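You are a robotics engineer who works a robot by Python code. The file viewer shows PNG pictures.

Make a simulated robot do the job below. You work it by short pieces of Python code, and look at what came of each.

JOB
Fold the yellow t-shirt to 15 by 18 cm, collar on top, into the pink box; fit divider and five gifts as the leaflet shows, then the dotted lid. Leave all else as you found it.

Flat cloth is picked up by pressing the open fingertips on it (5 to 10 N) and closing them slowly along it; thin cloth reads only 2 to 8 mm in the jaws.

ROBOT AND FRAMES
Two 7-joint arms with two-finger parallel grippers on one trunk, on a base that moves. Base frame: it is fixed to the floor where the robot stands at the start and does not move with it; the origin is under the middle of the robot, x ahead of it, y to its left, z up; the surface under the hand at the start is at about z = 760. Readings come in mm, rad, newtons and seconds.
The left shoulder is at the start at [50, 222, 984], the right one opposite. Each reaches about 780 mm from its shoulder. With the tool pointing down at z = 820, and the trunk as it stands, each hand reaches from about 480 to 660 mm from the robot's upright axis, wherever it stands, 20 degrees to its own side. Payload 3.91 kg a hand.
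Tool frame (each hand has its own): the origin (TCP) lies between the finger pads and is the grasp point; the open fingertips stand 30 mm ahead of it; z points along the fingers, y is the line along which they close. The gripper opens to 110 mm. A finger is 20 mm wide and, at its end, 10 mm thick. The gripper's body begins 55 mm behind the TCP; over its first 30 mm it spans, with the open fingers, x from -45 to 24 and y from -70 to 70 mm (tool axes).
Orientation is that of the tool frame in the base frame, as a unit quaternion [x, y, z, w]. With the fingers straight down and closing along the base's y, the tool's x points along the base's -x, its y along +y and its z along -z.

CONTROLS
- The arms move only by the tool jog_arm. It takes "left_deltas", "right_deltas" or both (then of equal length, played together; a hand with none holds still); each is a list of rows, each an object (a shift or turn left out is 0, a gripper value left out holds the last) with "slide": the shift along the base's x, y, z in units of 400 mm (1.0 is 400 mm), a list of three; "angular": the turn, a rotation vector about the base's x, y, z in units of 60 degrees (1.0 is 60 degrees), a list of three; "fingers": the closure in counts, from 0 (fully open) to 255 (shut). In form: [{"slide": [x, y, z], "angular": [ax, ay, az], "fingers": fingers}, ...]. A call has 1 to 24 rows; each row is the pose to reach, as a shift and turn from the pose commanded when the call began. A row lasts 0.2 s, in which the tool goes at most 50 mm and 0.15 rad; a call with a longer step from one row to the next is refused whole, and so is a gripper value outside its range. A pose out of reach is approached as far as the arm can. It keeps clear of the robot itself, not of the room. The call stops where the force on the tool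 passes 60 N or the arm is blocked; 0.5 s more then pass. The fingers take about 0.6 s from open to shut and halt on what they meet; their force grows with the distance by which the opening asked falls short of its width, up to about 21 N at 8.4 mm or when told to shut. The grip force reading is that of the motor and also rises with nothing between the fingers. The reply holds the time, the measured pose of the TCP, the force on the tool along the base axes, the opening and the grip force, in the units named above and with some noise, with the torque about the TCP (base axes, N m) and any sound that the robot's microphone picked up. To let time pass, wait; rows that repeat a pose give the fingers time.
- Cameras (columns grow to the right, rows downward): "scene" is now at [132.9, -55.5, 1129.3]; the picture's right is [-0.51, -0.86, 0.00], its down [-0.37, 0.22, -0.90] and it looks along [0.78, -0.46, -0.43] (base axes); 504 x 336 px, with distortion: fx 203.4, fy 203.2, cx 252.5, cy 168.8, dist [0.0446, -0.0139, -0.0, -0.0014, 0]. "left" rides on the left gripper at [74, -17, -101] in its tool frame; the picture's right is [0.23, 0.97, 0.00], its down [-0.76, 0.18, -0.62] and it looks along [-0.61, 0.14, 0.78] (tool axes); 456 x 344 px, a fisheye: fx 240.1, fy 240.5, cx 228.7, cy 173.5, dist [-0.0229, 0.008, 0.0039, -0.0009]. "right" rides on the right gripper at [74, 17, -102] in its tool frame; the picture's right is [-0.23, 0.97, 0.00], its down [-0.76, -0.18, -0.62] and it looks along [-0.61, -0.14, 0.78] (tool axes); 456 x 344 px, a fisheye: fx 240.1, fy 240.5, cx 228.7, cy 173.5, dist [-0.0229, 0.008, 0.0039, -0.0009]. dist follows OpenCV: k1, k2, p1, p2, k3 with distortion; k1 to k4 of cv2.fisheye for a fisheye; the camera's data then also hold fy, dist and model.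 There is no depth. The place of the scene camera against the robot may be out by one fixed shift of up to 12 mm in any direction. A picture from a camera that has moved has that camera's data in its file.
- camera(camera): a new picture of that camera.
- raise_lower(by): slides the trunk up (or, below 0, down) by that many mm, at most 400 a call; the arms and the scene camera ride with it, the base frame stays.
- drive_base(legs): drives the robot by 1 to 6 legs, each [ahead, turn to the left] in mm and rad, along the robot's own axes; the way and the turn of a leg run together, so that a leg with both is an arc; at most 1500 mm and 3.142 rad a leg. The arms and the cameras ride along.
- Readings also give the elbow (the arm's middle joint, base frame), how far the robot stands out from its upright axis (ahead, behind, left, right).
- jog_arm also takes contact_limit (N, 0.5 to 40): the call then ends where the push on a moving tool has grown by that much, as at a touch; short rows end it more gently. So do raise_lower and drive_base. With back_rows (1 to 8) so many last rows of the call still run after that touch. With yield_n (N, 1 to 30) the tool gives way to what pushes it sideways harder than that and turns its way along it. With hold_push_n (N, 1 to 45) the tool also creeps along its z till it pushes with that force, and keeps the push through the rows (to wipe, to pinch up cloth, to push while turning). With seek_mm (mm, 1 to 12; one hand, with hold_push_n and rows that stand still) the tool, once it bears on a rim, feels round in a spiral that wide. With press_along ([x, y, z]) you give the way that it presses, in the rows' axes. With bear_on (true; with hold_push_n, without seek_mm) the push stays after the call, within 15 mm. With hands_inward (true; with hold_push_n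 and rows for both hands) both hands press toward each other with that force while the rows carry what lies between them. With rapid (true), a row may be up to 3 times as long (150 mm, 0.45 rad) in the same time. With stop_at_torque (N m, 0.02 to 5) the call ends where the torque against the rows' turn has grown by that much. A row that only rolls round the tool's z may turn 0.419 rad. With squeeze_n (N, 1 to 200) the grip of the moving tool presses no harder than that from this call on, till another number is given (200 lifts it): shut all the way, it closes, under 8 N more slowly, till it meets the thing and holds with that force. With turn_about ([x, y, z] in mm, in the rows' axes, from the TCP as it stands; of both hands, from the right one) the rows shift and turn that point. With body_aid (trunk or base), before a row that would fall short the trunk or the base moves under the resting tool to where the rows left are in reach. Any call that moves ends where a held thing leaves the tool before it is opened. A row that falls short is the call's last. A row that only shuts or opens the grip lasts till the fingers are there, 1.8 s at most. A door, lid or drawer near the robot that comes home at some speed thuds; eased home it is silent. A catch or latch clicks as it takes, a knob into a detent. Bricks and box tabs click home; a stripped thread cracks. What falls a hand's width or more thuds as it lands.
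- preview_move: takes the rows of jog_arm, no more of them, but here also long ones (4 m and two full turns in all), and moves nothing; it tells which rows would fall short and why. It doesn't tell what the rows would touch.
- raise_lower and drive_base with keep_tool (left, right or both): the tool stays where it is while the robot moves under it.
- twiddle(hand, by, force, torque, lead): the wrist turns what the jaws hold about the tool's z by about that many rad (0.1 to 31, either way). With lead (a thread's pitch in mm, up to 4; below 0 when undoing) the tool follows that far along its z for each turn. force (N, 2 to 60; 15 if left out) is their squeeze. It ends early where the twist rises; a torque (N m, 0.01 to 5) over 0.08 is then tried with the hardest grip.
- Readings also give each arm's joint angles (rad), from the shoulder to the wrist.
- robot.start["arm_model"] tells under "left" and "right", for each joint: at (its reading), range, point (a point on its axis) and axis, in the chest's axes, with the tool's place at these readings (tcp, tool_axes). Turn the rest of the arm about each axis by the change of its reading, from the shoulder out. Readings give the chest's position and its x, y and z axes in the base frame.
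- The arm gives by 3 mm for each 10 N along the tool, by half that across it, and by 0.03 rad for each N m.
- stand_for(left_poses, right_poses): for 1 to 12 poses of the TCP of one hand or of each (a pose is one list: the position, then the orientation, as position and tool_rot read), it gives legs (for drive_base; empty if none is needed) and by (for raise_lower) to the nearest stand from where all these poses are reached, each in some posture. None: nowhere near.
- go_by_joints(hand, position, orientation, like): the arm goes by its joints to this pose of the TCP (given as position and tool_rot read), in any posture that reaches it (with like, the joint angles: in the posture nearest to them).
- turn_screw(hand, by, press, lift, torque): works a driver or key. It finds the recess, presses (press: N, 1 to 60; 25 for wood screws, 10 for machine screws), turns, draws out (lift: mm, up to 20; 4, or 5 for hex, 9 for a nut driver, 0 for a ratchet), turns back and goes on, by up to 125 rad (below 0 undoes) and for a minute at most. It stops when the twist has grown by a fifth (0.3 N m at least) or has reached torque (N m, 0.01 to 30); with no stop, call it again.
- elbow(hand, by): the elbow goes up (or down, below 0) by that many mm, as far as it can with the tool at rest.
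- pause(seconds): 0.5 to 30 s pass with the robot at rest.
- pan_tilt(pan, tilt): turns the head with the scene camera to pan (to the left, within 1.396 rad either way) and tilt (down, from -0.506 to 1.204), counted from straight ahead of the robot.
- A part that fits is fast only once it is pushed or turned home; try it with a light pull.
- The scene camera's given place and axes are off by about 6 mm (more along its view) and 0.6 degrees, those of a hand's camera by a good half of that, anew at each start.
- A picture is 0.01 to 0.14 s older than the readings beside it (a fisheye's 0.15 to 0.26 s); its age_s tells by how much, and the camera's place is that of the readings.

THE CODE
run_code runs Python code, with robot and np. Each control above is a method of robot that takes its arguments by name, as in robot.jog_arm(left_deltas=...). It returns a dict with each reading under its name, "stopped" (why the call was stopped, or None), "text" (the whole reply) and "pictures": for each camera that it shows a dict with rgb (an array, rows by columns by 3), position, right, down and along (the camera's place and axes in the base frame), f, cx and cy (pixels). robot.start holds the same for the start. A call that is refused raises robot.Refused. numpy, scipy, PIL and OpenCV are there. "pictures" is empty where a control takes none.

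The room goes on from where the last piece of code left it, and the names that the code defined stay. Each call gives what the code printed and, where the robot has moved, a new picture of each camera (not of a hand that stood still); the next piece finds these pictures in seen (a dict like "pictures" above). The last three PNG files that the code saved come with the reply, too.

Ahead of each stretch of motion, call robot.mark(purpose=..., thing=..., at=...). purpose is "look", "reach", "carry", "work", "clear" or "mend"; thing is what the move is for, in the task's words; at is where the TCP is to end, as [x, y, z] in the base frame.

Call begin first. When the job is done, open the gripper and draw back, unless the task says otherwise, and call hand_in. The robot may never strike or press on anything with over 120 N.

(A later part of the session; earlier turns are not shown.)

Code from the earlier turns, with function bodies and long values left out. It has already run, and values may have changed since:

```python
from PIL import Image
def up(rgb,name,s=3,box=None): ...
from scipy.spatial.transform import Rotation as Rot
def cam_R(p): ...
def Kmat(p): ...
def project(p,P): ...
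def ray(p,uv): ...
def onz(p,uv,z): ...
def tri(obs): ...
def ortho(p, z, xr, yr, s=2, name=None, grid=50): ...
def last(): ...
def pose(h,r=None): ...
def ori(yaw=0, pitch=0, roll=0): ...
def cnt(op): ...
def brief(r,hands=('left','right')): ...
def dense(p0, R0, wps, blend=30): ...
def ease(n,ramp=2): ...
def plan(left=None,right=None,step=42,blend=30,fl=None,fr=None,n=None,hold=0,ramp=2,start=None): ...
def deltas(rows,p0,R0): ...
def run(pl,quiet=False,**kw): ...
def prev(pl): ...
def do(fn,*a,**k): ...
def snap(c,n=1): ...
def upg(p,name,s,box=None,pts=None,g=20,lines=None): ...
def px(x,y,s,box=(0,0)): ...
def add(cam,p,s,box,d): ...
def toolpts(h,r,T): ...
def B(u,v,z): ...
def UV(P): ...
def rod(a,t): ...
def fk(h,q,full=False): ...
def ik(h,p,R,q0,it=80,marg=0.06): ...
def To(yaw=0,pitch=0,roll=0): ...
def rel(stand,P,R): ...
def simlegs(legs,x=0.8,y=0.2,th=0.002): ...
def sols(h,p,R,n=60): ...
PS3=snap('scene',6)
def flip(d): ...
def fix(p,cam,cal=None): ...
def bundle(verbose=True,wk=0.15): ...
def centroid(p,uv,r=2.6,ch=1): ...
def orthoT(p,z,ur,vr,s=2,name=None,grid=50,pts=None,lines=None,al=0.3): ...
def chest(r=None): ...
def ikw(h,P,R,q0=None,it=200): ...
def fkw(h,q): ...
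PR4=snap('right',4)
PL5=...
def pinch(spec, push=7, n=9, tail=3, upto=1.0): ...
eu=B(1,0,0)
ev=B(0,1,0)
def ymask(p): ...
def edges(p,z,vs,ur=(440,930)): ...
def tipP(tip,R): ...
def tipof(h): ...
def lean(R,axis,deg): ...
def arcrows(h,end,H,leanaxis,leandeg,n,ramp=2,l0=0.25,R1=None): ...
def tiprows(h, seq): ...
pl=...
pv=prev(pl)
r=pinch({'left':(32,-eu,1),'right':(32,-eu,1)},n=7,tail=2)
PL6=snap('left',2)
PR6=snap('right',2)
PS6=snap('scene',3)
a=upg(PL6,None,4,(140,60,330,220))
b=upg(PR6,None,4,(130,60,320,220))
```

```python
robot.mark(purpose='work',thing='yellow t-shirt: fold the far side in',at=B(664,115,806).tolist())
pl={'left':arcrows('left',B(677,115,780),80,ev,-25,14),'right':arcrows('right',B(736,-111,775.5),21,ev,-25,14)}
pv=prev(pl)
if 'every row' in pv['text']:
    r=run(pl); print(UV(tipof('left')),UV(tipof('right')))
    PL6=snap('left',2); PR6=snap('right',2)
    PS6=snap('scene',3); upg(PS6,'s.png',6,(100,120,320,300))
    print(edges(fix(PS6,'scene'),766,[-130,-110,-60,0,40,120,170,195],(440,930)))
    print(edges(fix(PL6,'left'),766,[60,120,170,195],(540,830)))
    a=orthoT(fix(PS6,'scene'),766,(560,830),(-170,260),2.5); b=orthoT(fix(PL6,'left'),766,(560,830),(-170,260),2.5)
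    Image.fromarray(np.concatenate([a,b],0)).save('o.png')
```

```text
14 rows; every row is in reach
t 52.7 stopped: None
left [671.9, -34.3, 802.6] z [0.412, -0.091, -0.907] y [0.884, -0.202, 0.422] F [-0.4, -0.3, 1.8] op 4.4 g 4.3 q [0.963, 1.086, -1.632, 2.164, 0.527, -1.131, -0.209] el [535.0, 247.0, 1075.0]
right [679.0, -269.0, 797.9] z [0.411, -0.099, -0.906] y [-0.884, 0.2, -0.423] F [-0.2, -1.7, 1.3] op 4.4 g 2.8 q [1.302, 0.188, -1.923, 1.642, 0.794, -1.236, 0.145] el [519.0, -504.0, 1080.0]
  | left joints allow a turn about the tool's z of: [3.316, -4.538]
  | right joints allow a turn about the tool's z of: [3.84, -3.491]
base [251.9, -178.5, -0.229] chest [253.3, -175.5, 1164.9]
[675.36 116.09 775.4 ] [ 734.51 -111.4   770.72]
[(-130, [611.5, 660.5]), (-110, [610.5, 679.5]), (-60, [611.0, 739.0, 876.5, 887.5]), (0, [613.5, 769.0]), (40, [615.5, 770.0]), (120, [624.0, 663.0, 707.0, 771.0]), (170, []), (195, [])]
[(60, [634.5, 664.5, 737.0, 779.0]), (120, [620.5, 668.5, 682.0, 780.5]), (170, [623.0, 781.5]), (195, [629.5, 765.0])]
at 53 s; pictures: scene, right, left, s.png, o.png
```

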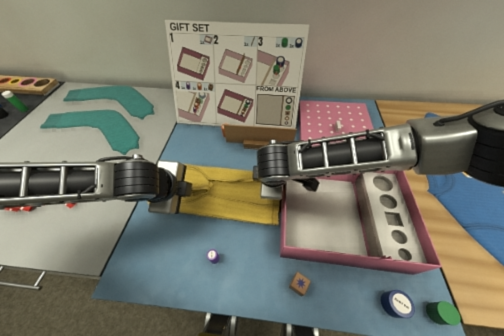

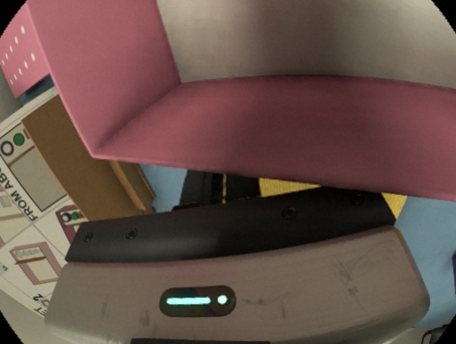

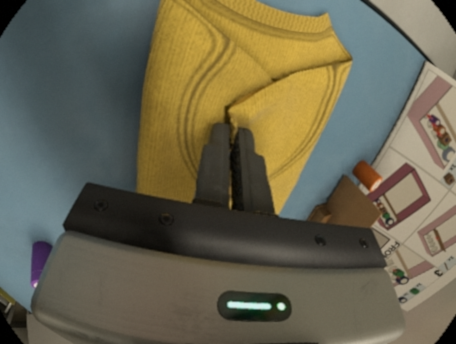

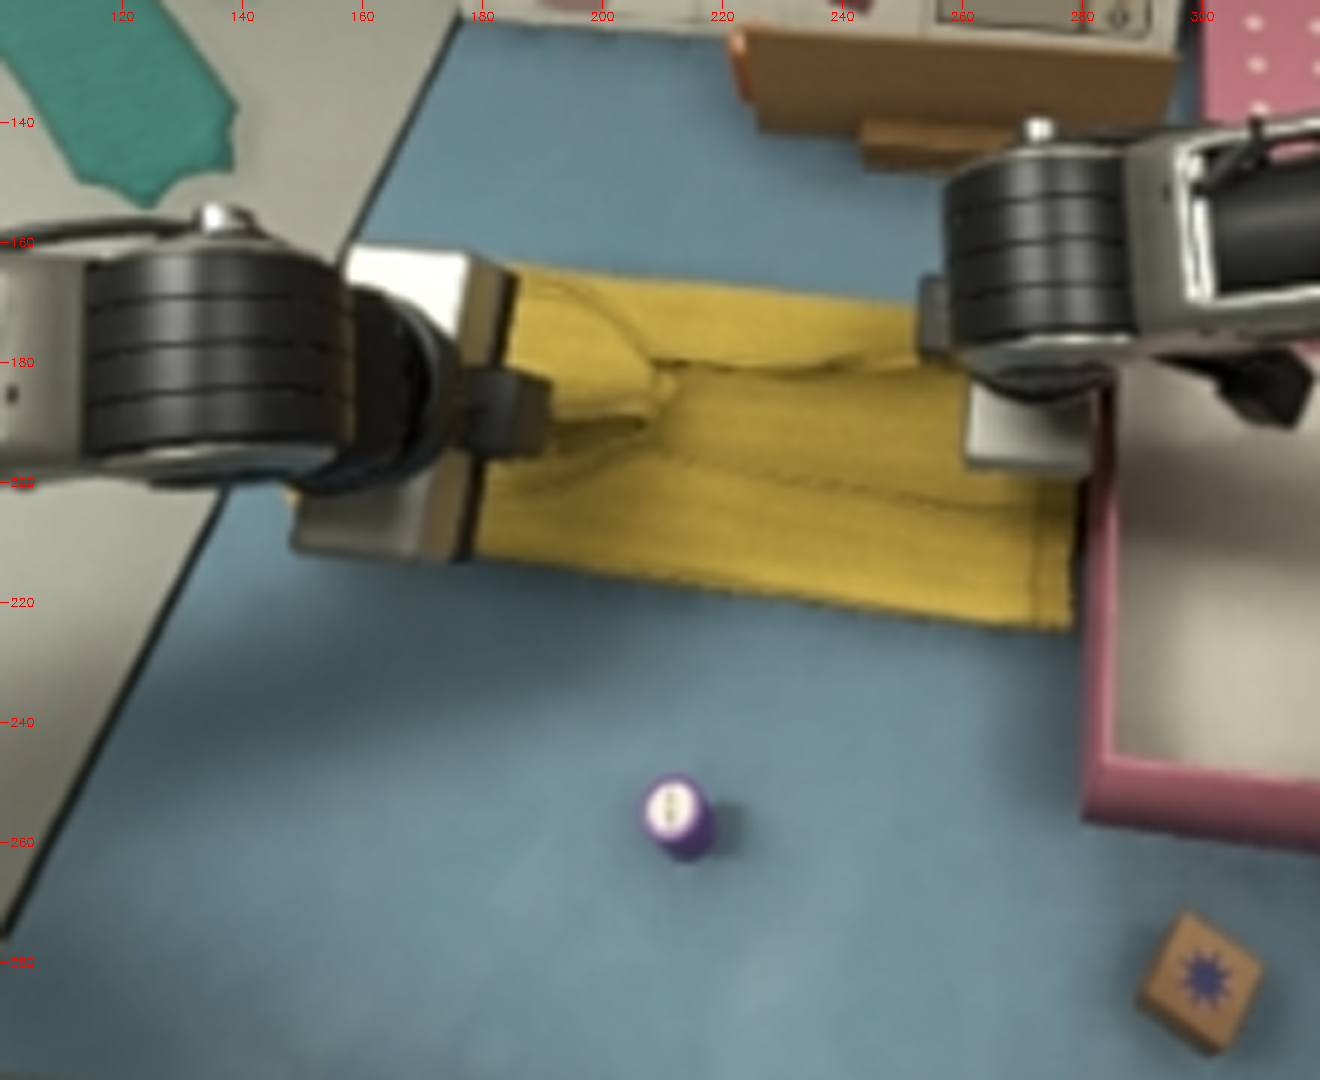

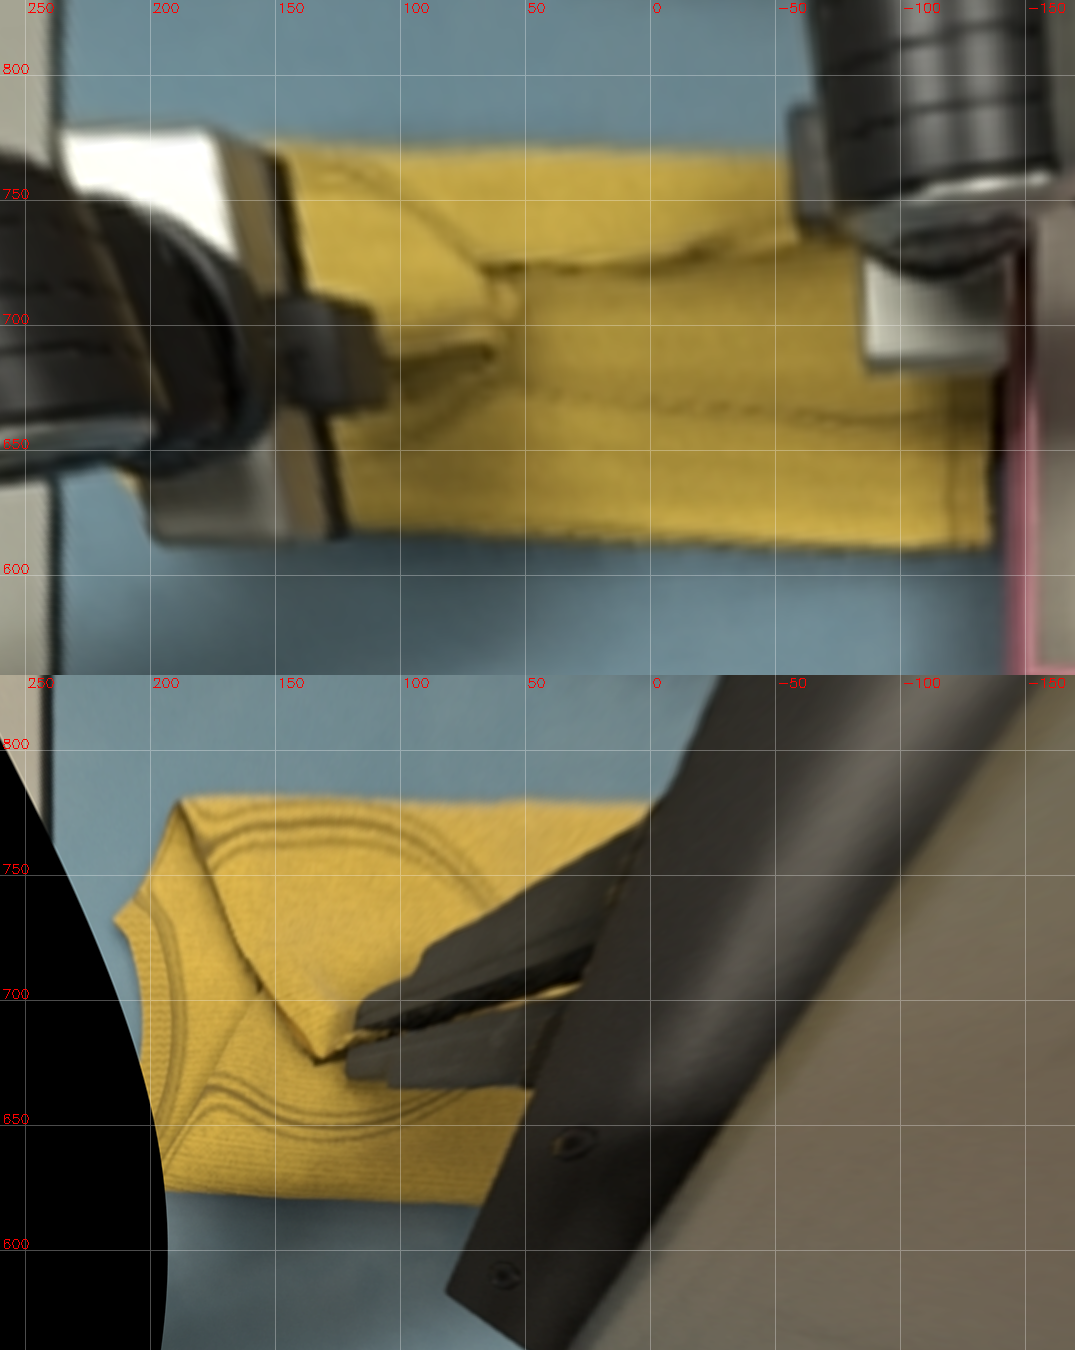

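```python
PL6=snap('left',6); upg(PL6,'l.png',7,(150,50,330,220)); PS6=snap('scene',6); upg(PS6,'s.png',14,(170,160,270,215))
```

```text
at 53 s; pictures: l.png, s.png
```

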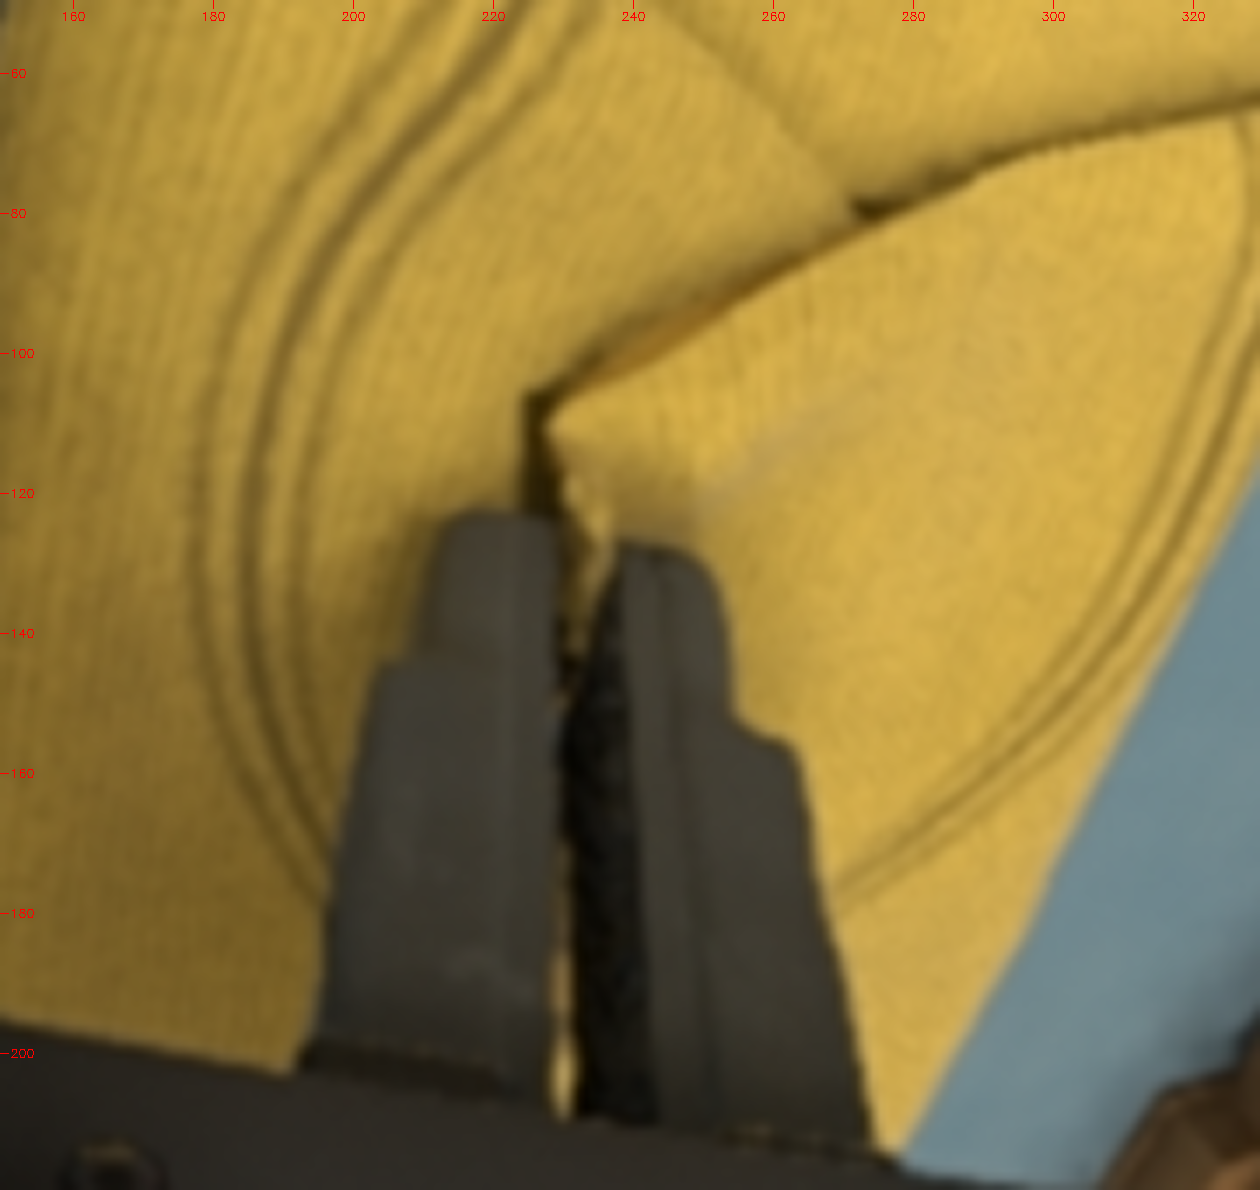

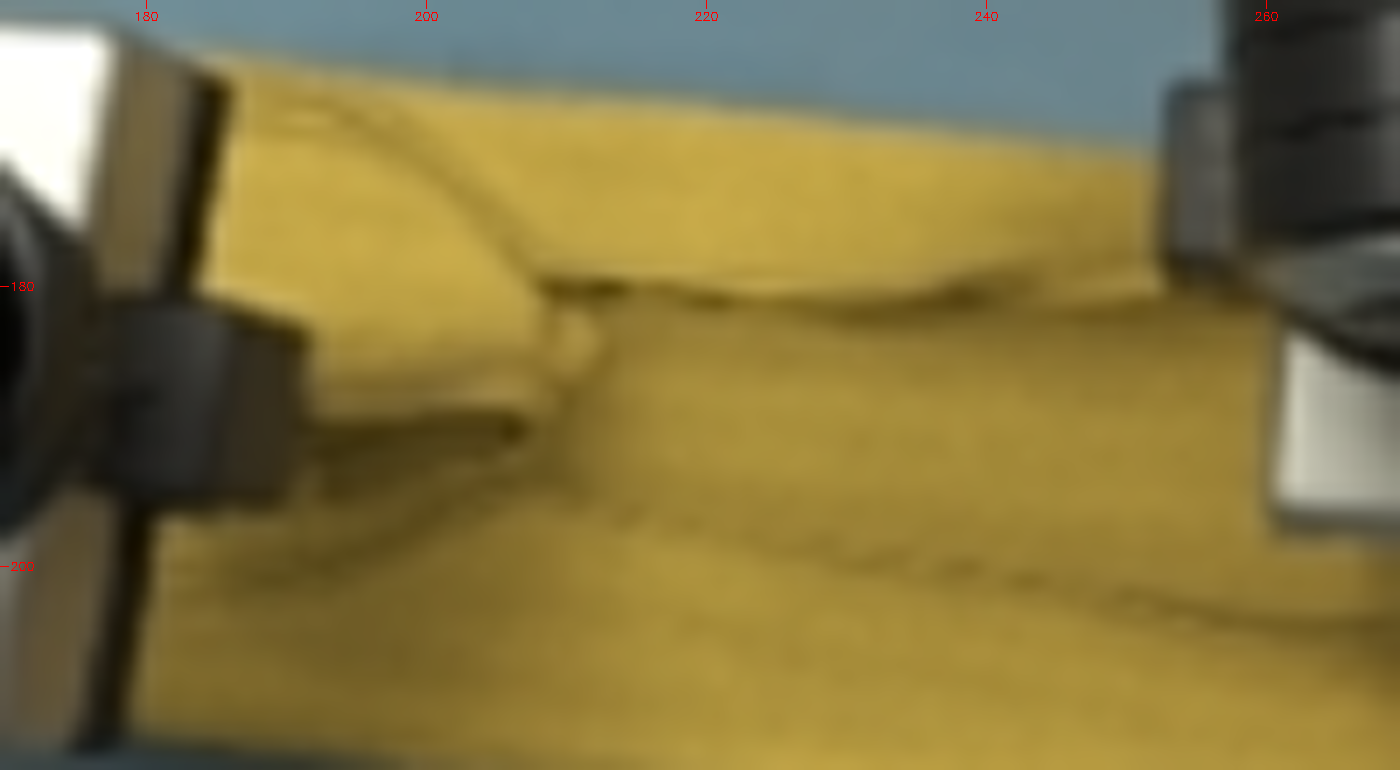

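```python
robot.mark(purpose='clear',thing='yellow t-shirt: let go of the far side',at=B(630,116,860).tolist())
RL=To(-90); RR=To(90)
def lr(R,d): return lean(R,ev,d)
pl={'left':tiprows('left',[(-3,0,1,None,lr(RL,-24)),(-4,0,2,12,lr(RL,-19)),(-6,0,2,16,lr(RL,-12)),(-12,0,2,16,lr(RL,-5)),(-21,0,2,16,RL),(-30,0,4,16,RL),(-38,0,10,16,RL),(-42,0,26,16,RL),(-38,0,48,20,RL),(-30,0,66,24,RL)]),
    'right':tiprows('right',[(-3,0,1,None,lr(RR,-24)),(-4,0,2,12,lr(RR,-19)),(-6,0,2,16,lr(RR,-12)),(-12,0,1,16,lr(RR,-5)),(-21,0,1,16,RR),(-30,0,1,16,RR),(-38,0,4,16,RR),(-44,1,20,16,RR),(-46,2,45,20,RR),(-46,3,68,24,RR)])}
r=run(pl)
PL6=snap('left',3); PR6=snap('right',3); PS6=snap('scene',4)
upg(PL6,'l.png',3); upg(PR6,'r.png',3)
print(edges(fix(PS6,'scene'),766,[-130,-110,-60,0,40,120,170,195],(440,930)))
orthoT(fix(PS6,'scene'),766,(560,830),(-170,260),3,'o.png')
```

```text
t 55.2 stopped: None
left [655.0, -30.2, 871.7] z [0.006, -0.001, -1.0] y [0.975, -0.222, 0.006] F [0.5, -0.3, -0.3] op 23.9 g 0.1 q [1.216, 1.061, -1.538, 2.108, 1.276, -1.421, -0.499] el [558.0, 238.0, 1110.0]
right [646.5, -259.5, 868.8] z [0.0, 0.0, -1.0] y [-0.974, 0.226, 0.0] F [1.9, -0.4, -0.1] op 24.7 g 0.1 q [1.405, 0.222, -1.723, 1.614, 1.398, -1.393, -0.154] el [523.0, -515.0, 1114.0]
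  | left joints allow a turn about the tool's z of: [2.443, -3.491]
  | right joints allow a turn about the tool's z of: [3.491, -2.793]
base [251.9, -178.5, -0.229] chest [253.3, -175.5, 1165.3]
[(-130, [611.5, 739.5]), (-110, [610.0, 708.0]), (-60, [611.0, 766.5]), (0, [613.0, 768.5]), (40, [615.0, 770.0]), (120, [619.5, 771.0]), (170, [622.0, 665.5, 699.0, 710.5]), (195, [624.0, 672.5])]
at 55 s; pictures: scene, right, left, l.png, r.png, o.png
```

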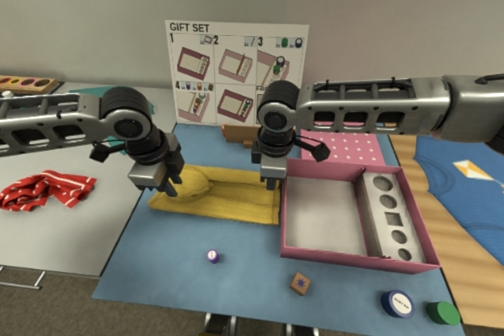

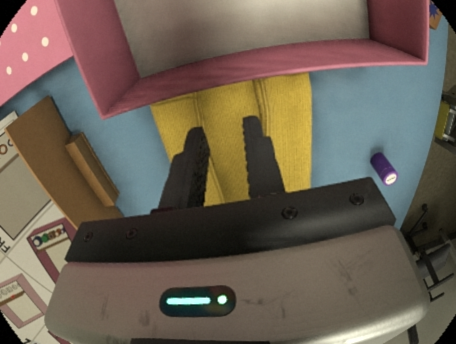

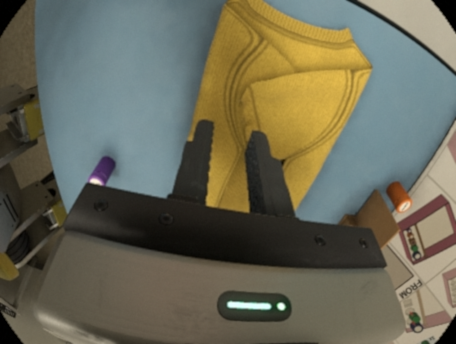

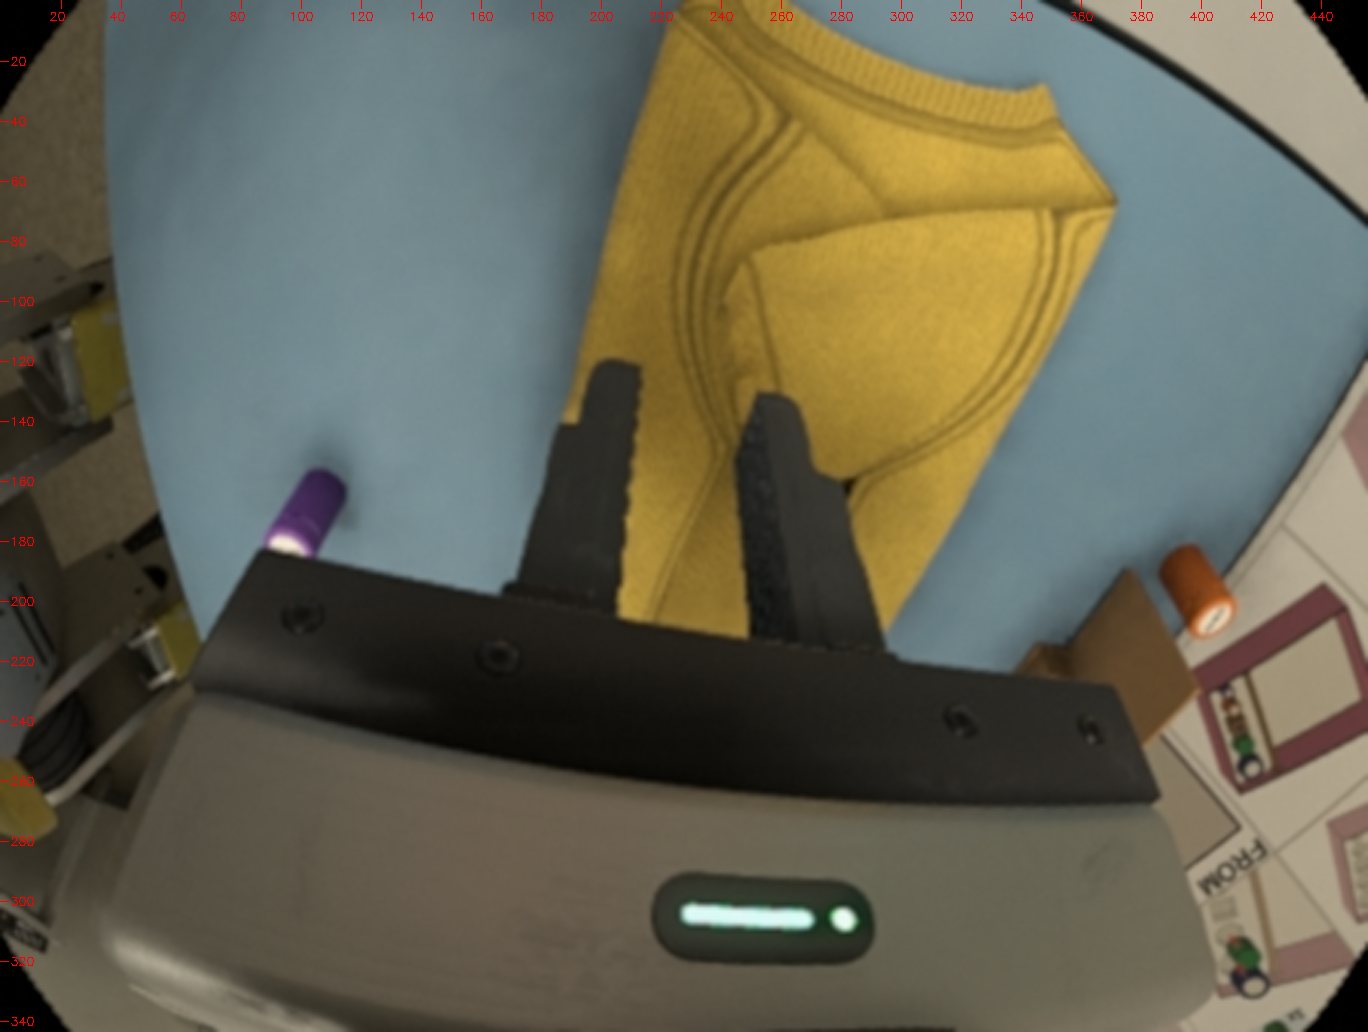

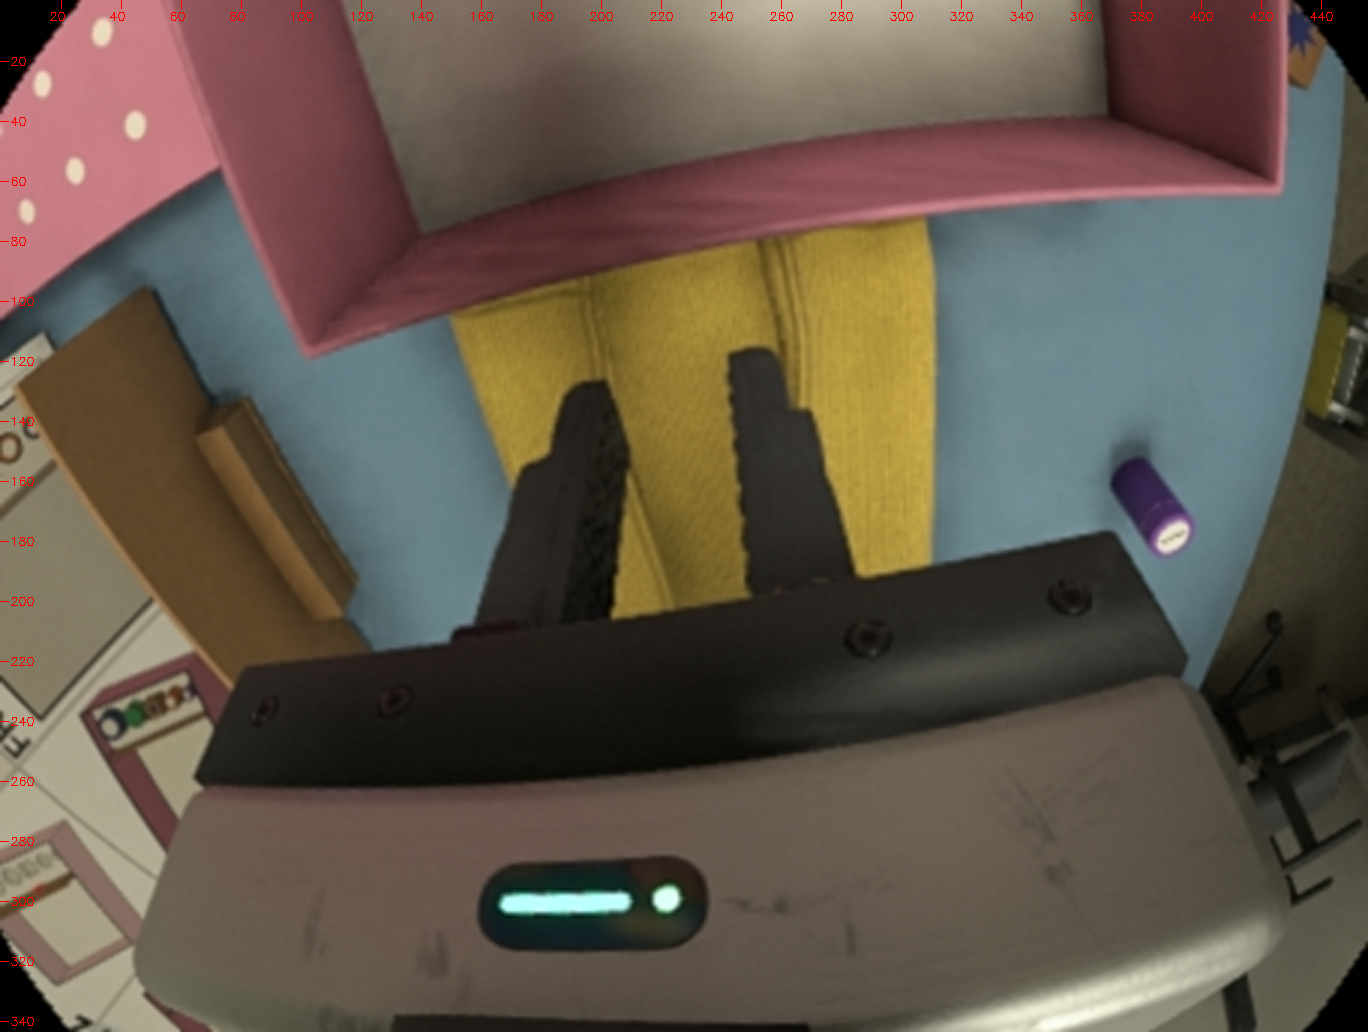

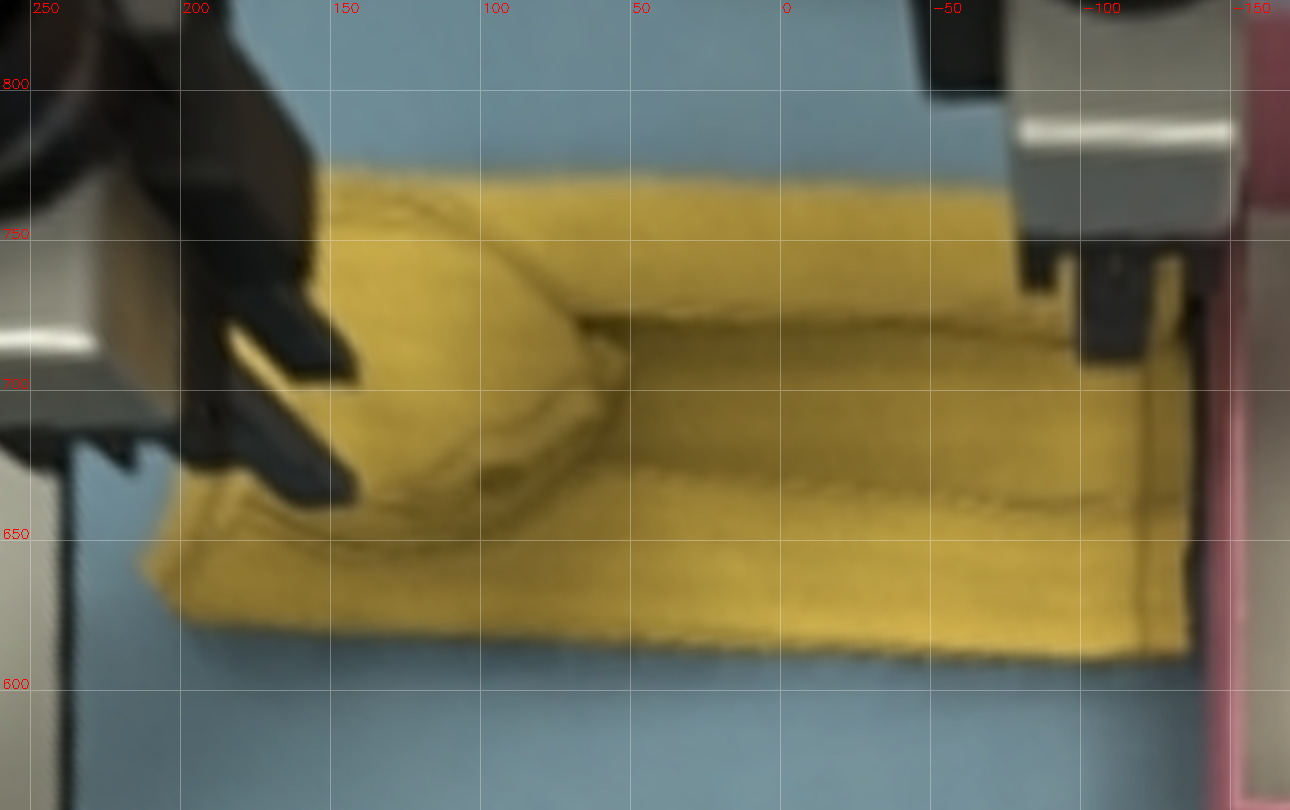

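```python
PL6=snap('left',5)
orthoT(fix(PL6,'left'),766,(590,810),(20,250),5,'o.png',grid=20)
def emu(delta,dz=0,du=0):
    c=np.array(last()['robot x, y, heading'][:2]+[0.]); Rz=Rot.from_euler('z',-delta,degrees=True)
    return lambda P,R:(c+Rz.apply(np.asarray(P)-c)-[0,0,dz],Rz*R)
def prevw(L,Rr,f=None):
    f=f or (lambda P,R:(P,R)); args={}
    for h,W in (('left',L),('right',Rr)):
        if W: args[h+'_deltas']=deltas([f(P,R)+(None,) for P,R in W],*pose(h))
    r=robot.preview_move(**args); print(r['text']); return r
for delta,dz in ((45,0),(45,-60),(38,-60)):
  for ln in (0,10):
    f=emu(delta,dz); print(delta,dz,ln)
    RLn=lean(To(0),ev,-ln); RRf=lean(To(180),ev,ln)
    L=[(tipP(B(u,v,z),RLn),RLn) for u,v,z in [(560,230,840),(640,190,800),(640,190,765),(638,150,850),(636,40,880),(632,-50,840),(630,-85,790)]]
    Rr=[(tipP(B(u,v,z),RRf),RRf) for u,v,z in [(740,170,840),(754,180,800),(754,180,765),(752,150,850),(750,40,880),(746,-50,840),(744,-75,790)]]
    prevw(L,Rr,f)
```

```text
45 0 0
left hand would fall short: row 7 (row 7: joint 2 at its end (1 is at the shoulder); short by 48.0 mm and 0.0 rad; no clear posture reaches the last pose from here; it does with the tool turned by [-0.14, 0.227, 0.0] rad about the base axes; with body_aid the robot looks for a place from which the rows are in reach)
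45 0 10
left hand would fall short: row 7 (row 7: the arm would meet the robot's body; short by 4.0 mm and 0.0 rad; the last pose is in reach with the trunk moved by -50.0 mm; with body_aid the robot looks for a place from which the rows are in reach)
45 -60 0
left hand would fall short: row 7 (row 7: joint 2 at its end (1 is at the shoulder); short by 47.0 mm and 0.0 rad; no clear posture reaches the last pose from here; it does with the tool turned by [-0.227, -0.14, 0.0] rad about the base axes; with body_aid the robot looks for a place from which the rows are in reach)
45 -60 10
every row is in reach
38 -60 0
every row is in reach
38 -60 10
every row is in reach
at 55 s; pictures: scene, o.png
```

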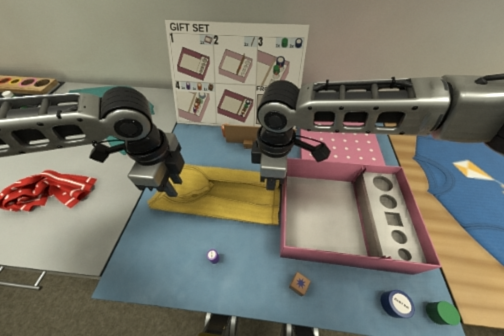

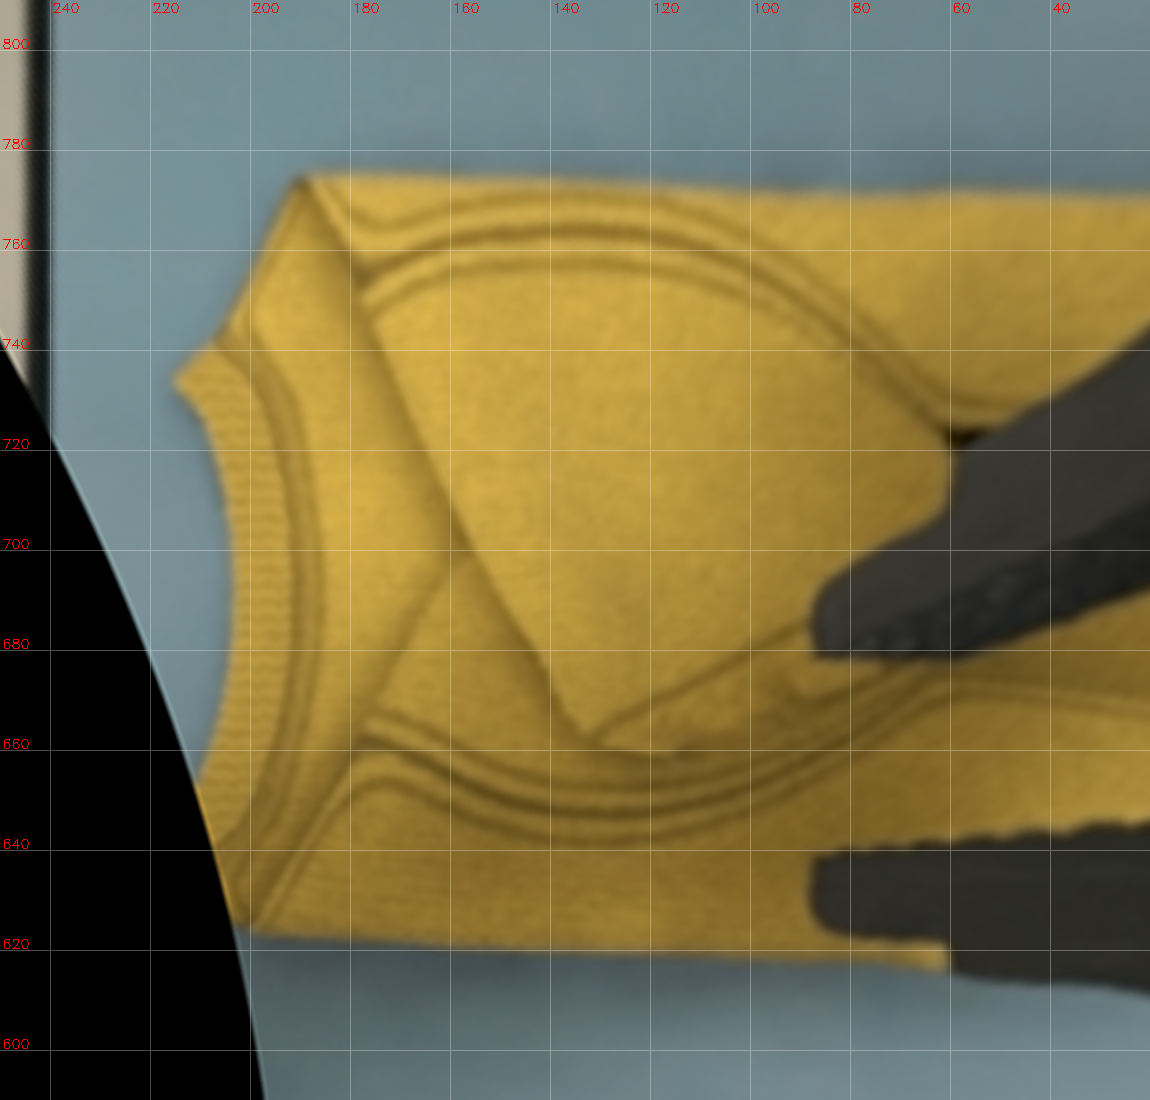

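```python
def pair(un,uf,v,z,ln):
    RLn=lean(To(0),ev,-ln); RRf=lean(To(180),ev,ln)
    return (tipP(B(un,v,z),RLn),RLn),(tipP(B(uf,v,z),RRf),RRf)
f=emu(36,-60)
for ln in (0,6):
    W=[pair(560,760,190,840,ln)]+[pair(697-s/2,697+s/2,185,780,ln) for s in (160,140,130,120,110,100,90,80,60)]
    prevw([w[0] for w in W],[w[1] for w in W],f)
for delta,dz in ((36,-60),(33,-70)):
  f=emu(delta,dz)
  for ln in (0,6):
    W=[pair(560,760,190,840,ln),pair(638,757,190,765,ln),pair(636,755,140,840,ln),pair(633,752,40,880,ln),pair(629,748,-82,785,ln),pair(629,748,-115,785,ln),pair(629,748,-110,860,ln),pair(630,750,20,765,ln),pair(630,750,0,1040,ln)]
    print(delta,dz,ln); prevw([w[0] for w in W],[w[1] for w in W],f)
```

```text
every row is in reach
every row is in reach
36 -60 0
every row is in reach
36 -60 6
every row is in reach
33 -70 0
every row is in reach
33 -70 6
every row is in reach
at 55 s; pictures: scene
```

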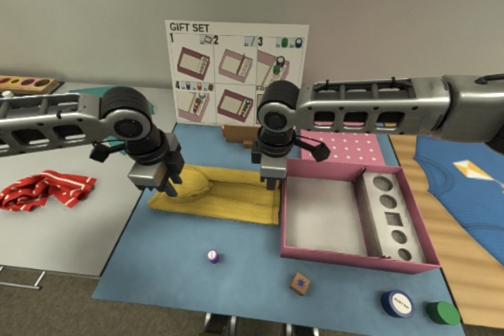

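```python
g=dict(fix(PR4,'right')); g['rgb']=(255*(PR4['rgb']/255.)**0.55).astype(np.uint8)
lines=[[B(385,-118-120,z),B(385,-118+120,z)] for z in (1000,900,800)]
upg(g,'r.png',5,(300,0,456,230),lines=lines,pts=[B(385,-118,z) for z in (1000,900,800)]+[B(335,104,1165)])
print(UV(g['position']))
g=dict(fix(PL5,'left')); g['rgb']=(255*(PL5['rgb']/255.)**0.55).astype(np.uint8)
upg(g,'l.png',4,(0,0,200,344),lines=lines)
g=dict(fix(PL6,'left')); g['rgb']=(255*(PL6['rgb']/255.)**0.55).astype(np.uint8)
upg(g,'l2.png',4,(0,0,200,344),lines=lines)
```

```text
[ 572.51 -225.06 1106.18]
at 55 s; pictures: r.png, l.png, l2.png
```

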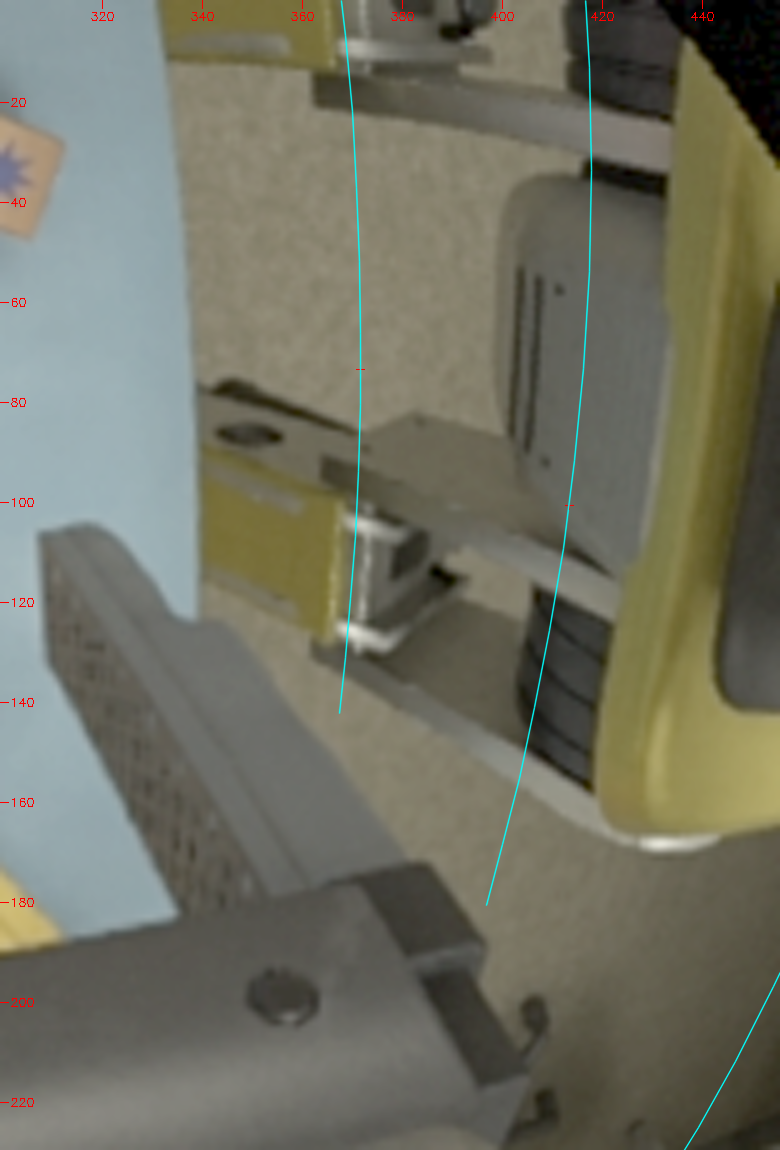

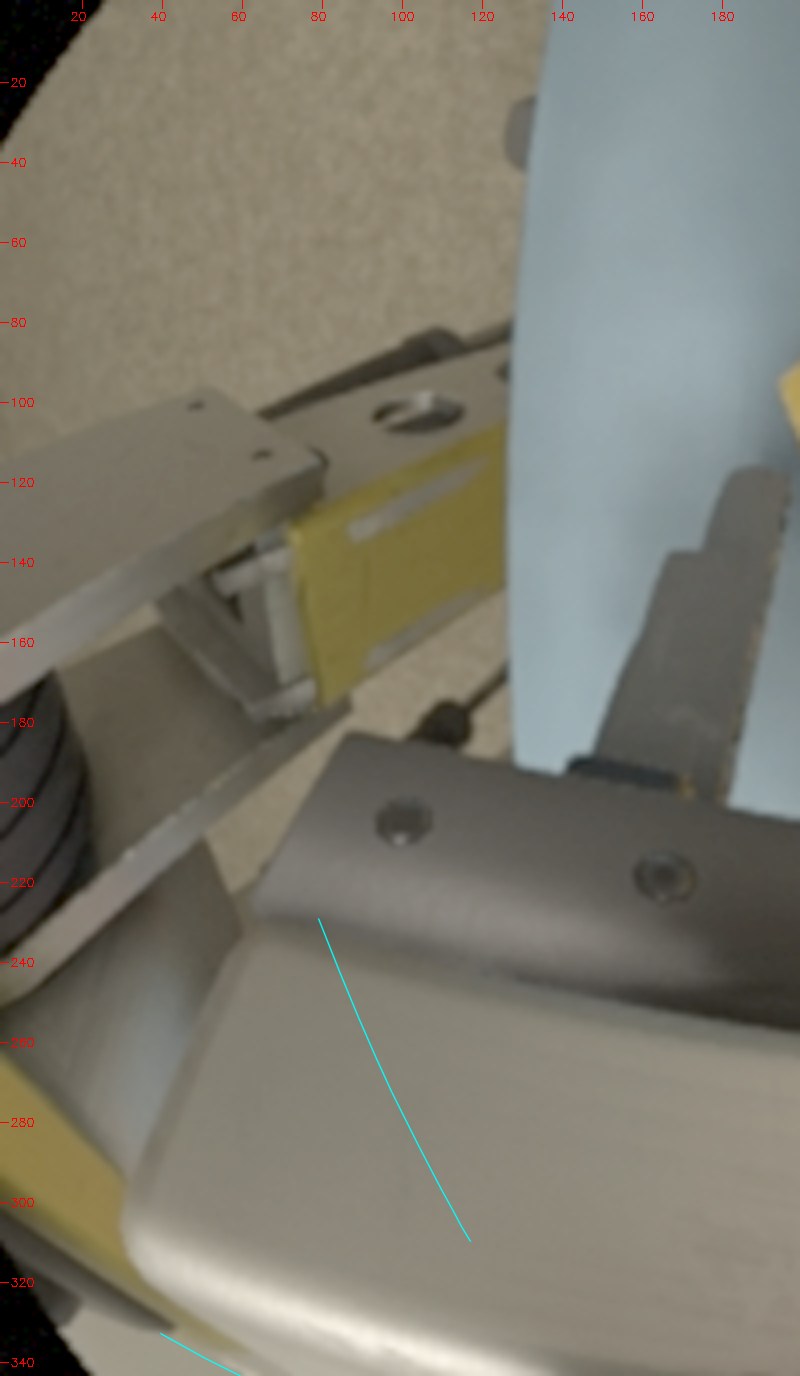

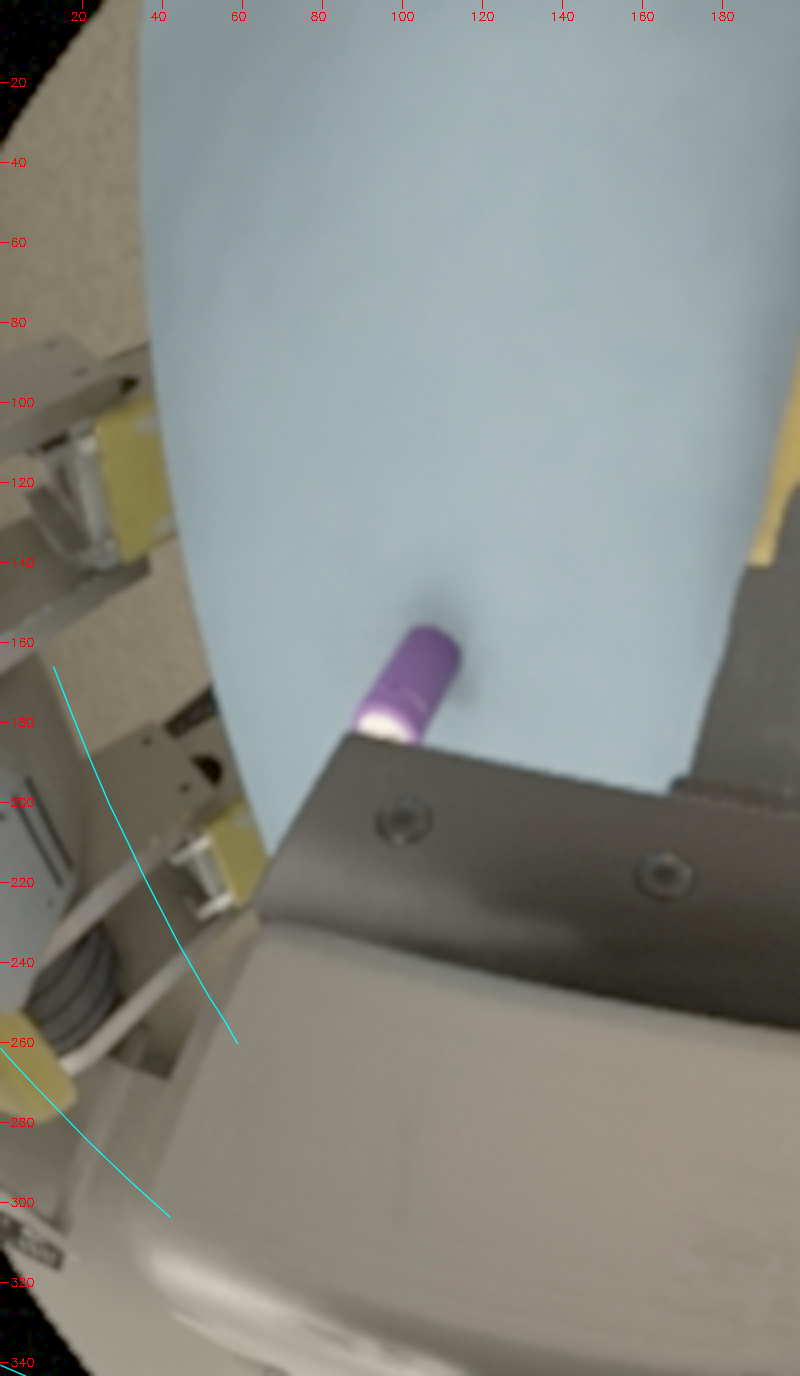

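```python
A=fix(PR4,'right'); B5=fix(PL5,'left'); B6=fix(PL6,'left')
a=lambda x,y:(A,px(x,y,5,(300,0))); b=lambda x,y:(B5,px(x,y,4)); c=lambda x,y:(B6,px(x,y,4))
O=np.array([285,-118,0])
for nm,ob in dict(yo=[a(328,640),b(290,525),c(97,420)],yi=[a(335,490),b(322,708),c(122,560)],po=[a(312,655),b(325,475)],pi=[a(320,470),b(352,705),c(148,572)],ryi=[a(335,68),c(207,835)]).items():
    P,e=tri(ob); print(nm,UV(P)-O,e)
def onv(p,uv,v):
    r=UV(ray(p,uv)[0]); o=UV(p['position']); return o+r*(v-o[1])/r[1]
for v in (135,150):
    print('outer plate front edge',v,[ (onv(A,px(x,y,5,(300,0)),v-118)-O).round() for x,y in [(312,660),(450,745),(600,835),(660,852)]])
    print('  from left',[ (onv(B5,px(x,y,4),v-118)-O).round() for x,y in [(325,490),(150,600),(0,695)]])
    print('chest corner',(onv(A,px(600,820,5,(300,0)),v-118)-O).round(),(onv(B6,px(72,1100,4),-v-118)-O).round())
for v in (90,110,120): print('chest corner',(onv(A,px(600,820,5,(300,0)),v-118)-O).round(),(onv(B6,px(72,1100,4),-v-118)-O).round())
p=fix(PS3,'scene')
for z in (400,450,500,550): print('knee?',z,(UV(onz(p,[px(700,950,3),px(622,940,3),px(865,975,3),px(950,988,3)],z))-O).round().tolist())
```

```text
yo [ 47.38 155.68 700.81] [[0.7, 0.2], [1.0, -0.7], [0.2, 0.4]]
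yi [ 46.74  87.14 700.64] [[1.3, 0.7], [0.4, -1.2], [1.2, 1.0]]
po [ 52.92 166.73 691.49] [[-0.5, -0.1], [-1.0, 0.1]]
pi [ 52.53  79.62 692.49] [[0.2, 0.0], [-0.2, 0.7], [0.4, -0.5]]
ryi [ 46.82 -82.78 705.29] [[0.4, 0.1], [0.3, -0.0]]
outer plate front edge 135 [array([ 81., 135., 744.]), array([ 56., 135., 810.]), array([ 27., 135., 869.]), array([  9., 135., 883.])]
  from left [array([ 26., 135., 648.]), array([  1., 135., 722.]), array([-23., 135., 774.])]
chest corner [ 22. 135. 863.] [   9. -135.  860.]
outer plate front edge 150 [array([ 68., 150., 721.]), array([ 41., 150., 791.]), array([ 11., 150., 854.]), array([ -8., 150., 869.])]
  from left [array([ 41., 150., 672.]), array([ 18., 150., 740.]), array([ -3., 150., 786.])]
chest corner [  6. 150. 847.] [  -2. -150.  856.]
chest corner [ 71.  90. 908.] [ 43. -90. 872.]
chest corner [ 50. 110. 888.] [  28. -110.  867.]
chest corner [ 39. 120. 878.] [  20. -120.  864.]
knee? 400 [[134.0, 94.0, 400.0], [134.0, 184.0, 400.0], [132.0, -90.0, 400.0], [132.0, -182.0, 400.0]]
knee? 450 [[134.0, 90.0, 450.0], [134.0, 174.0, 450.0], [133.0, -84.0, 450.0], [132.0, -170.0, 450.0]]
knee? 500 [[135.0, 85.0, 500.0], [134.0, 165.0, 500.0], [133.0, -77.0, 500.0], [132.0, -158.0, 500.0]]
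knee? 550 [[135.0, 81.0, 550.0], [135.0, 155.0, 550.0], [133.0, -71.0, 550.0], [133.0, -147.0, 550.0]]
at 55 s; pictures: none, as the robot has not moved
```

```python
robot.mark(purpose='reach',thing='yellow t-shirt: collar',at=B(696,188,793).tolist())
pl=plan(left=[(B(696,188,840),To(-8)),(B(696,188,798),To(0))],right=[(B(670,-130,930),To(75)),(B(600,-290,960),To(30))],fl=cnt(36),fr=cnt(45))
pv=prev(pl); assert 'every row' in pv['text']
r=run(pl,quiet=True)
robot.mark(purpose='work',thing='yellow t-shirt: pinch the collar',at=B(696,173,792).tolist())
r=run(plan(left=[(B(696,188,795),To(0))],n=1,hold=3),hold_push_n=7)
print(UV(r['left_position']))
PL6=snap('left',2); upg(PL6,'l.png',3)
```

```text
15 rows; every row is in reach
t 59.7 stopped: None
left [721.0, 28.7, 793.5] z [-0.003, -0.006, -1.0] y [0.227, 0.974, -0.006] F [-0.2, 0.0, 6.6] op 35.9 g 0.0 q [1.038, 1.051, -1.487, 1.724, 1.25, -1.239, 0.717] el [549.0, 238.0, 1083.0]
  | left joints allow a turn about the tool's z of: [3.665, -2.269]
base [251.9, -178.4, -0.229] chest [253.0, -175.6, 1165.0]
[696.56 188.33 793.5 ]
at 60 s; pictures: scene, right, left, l.png
```

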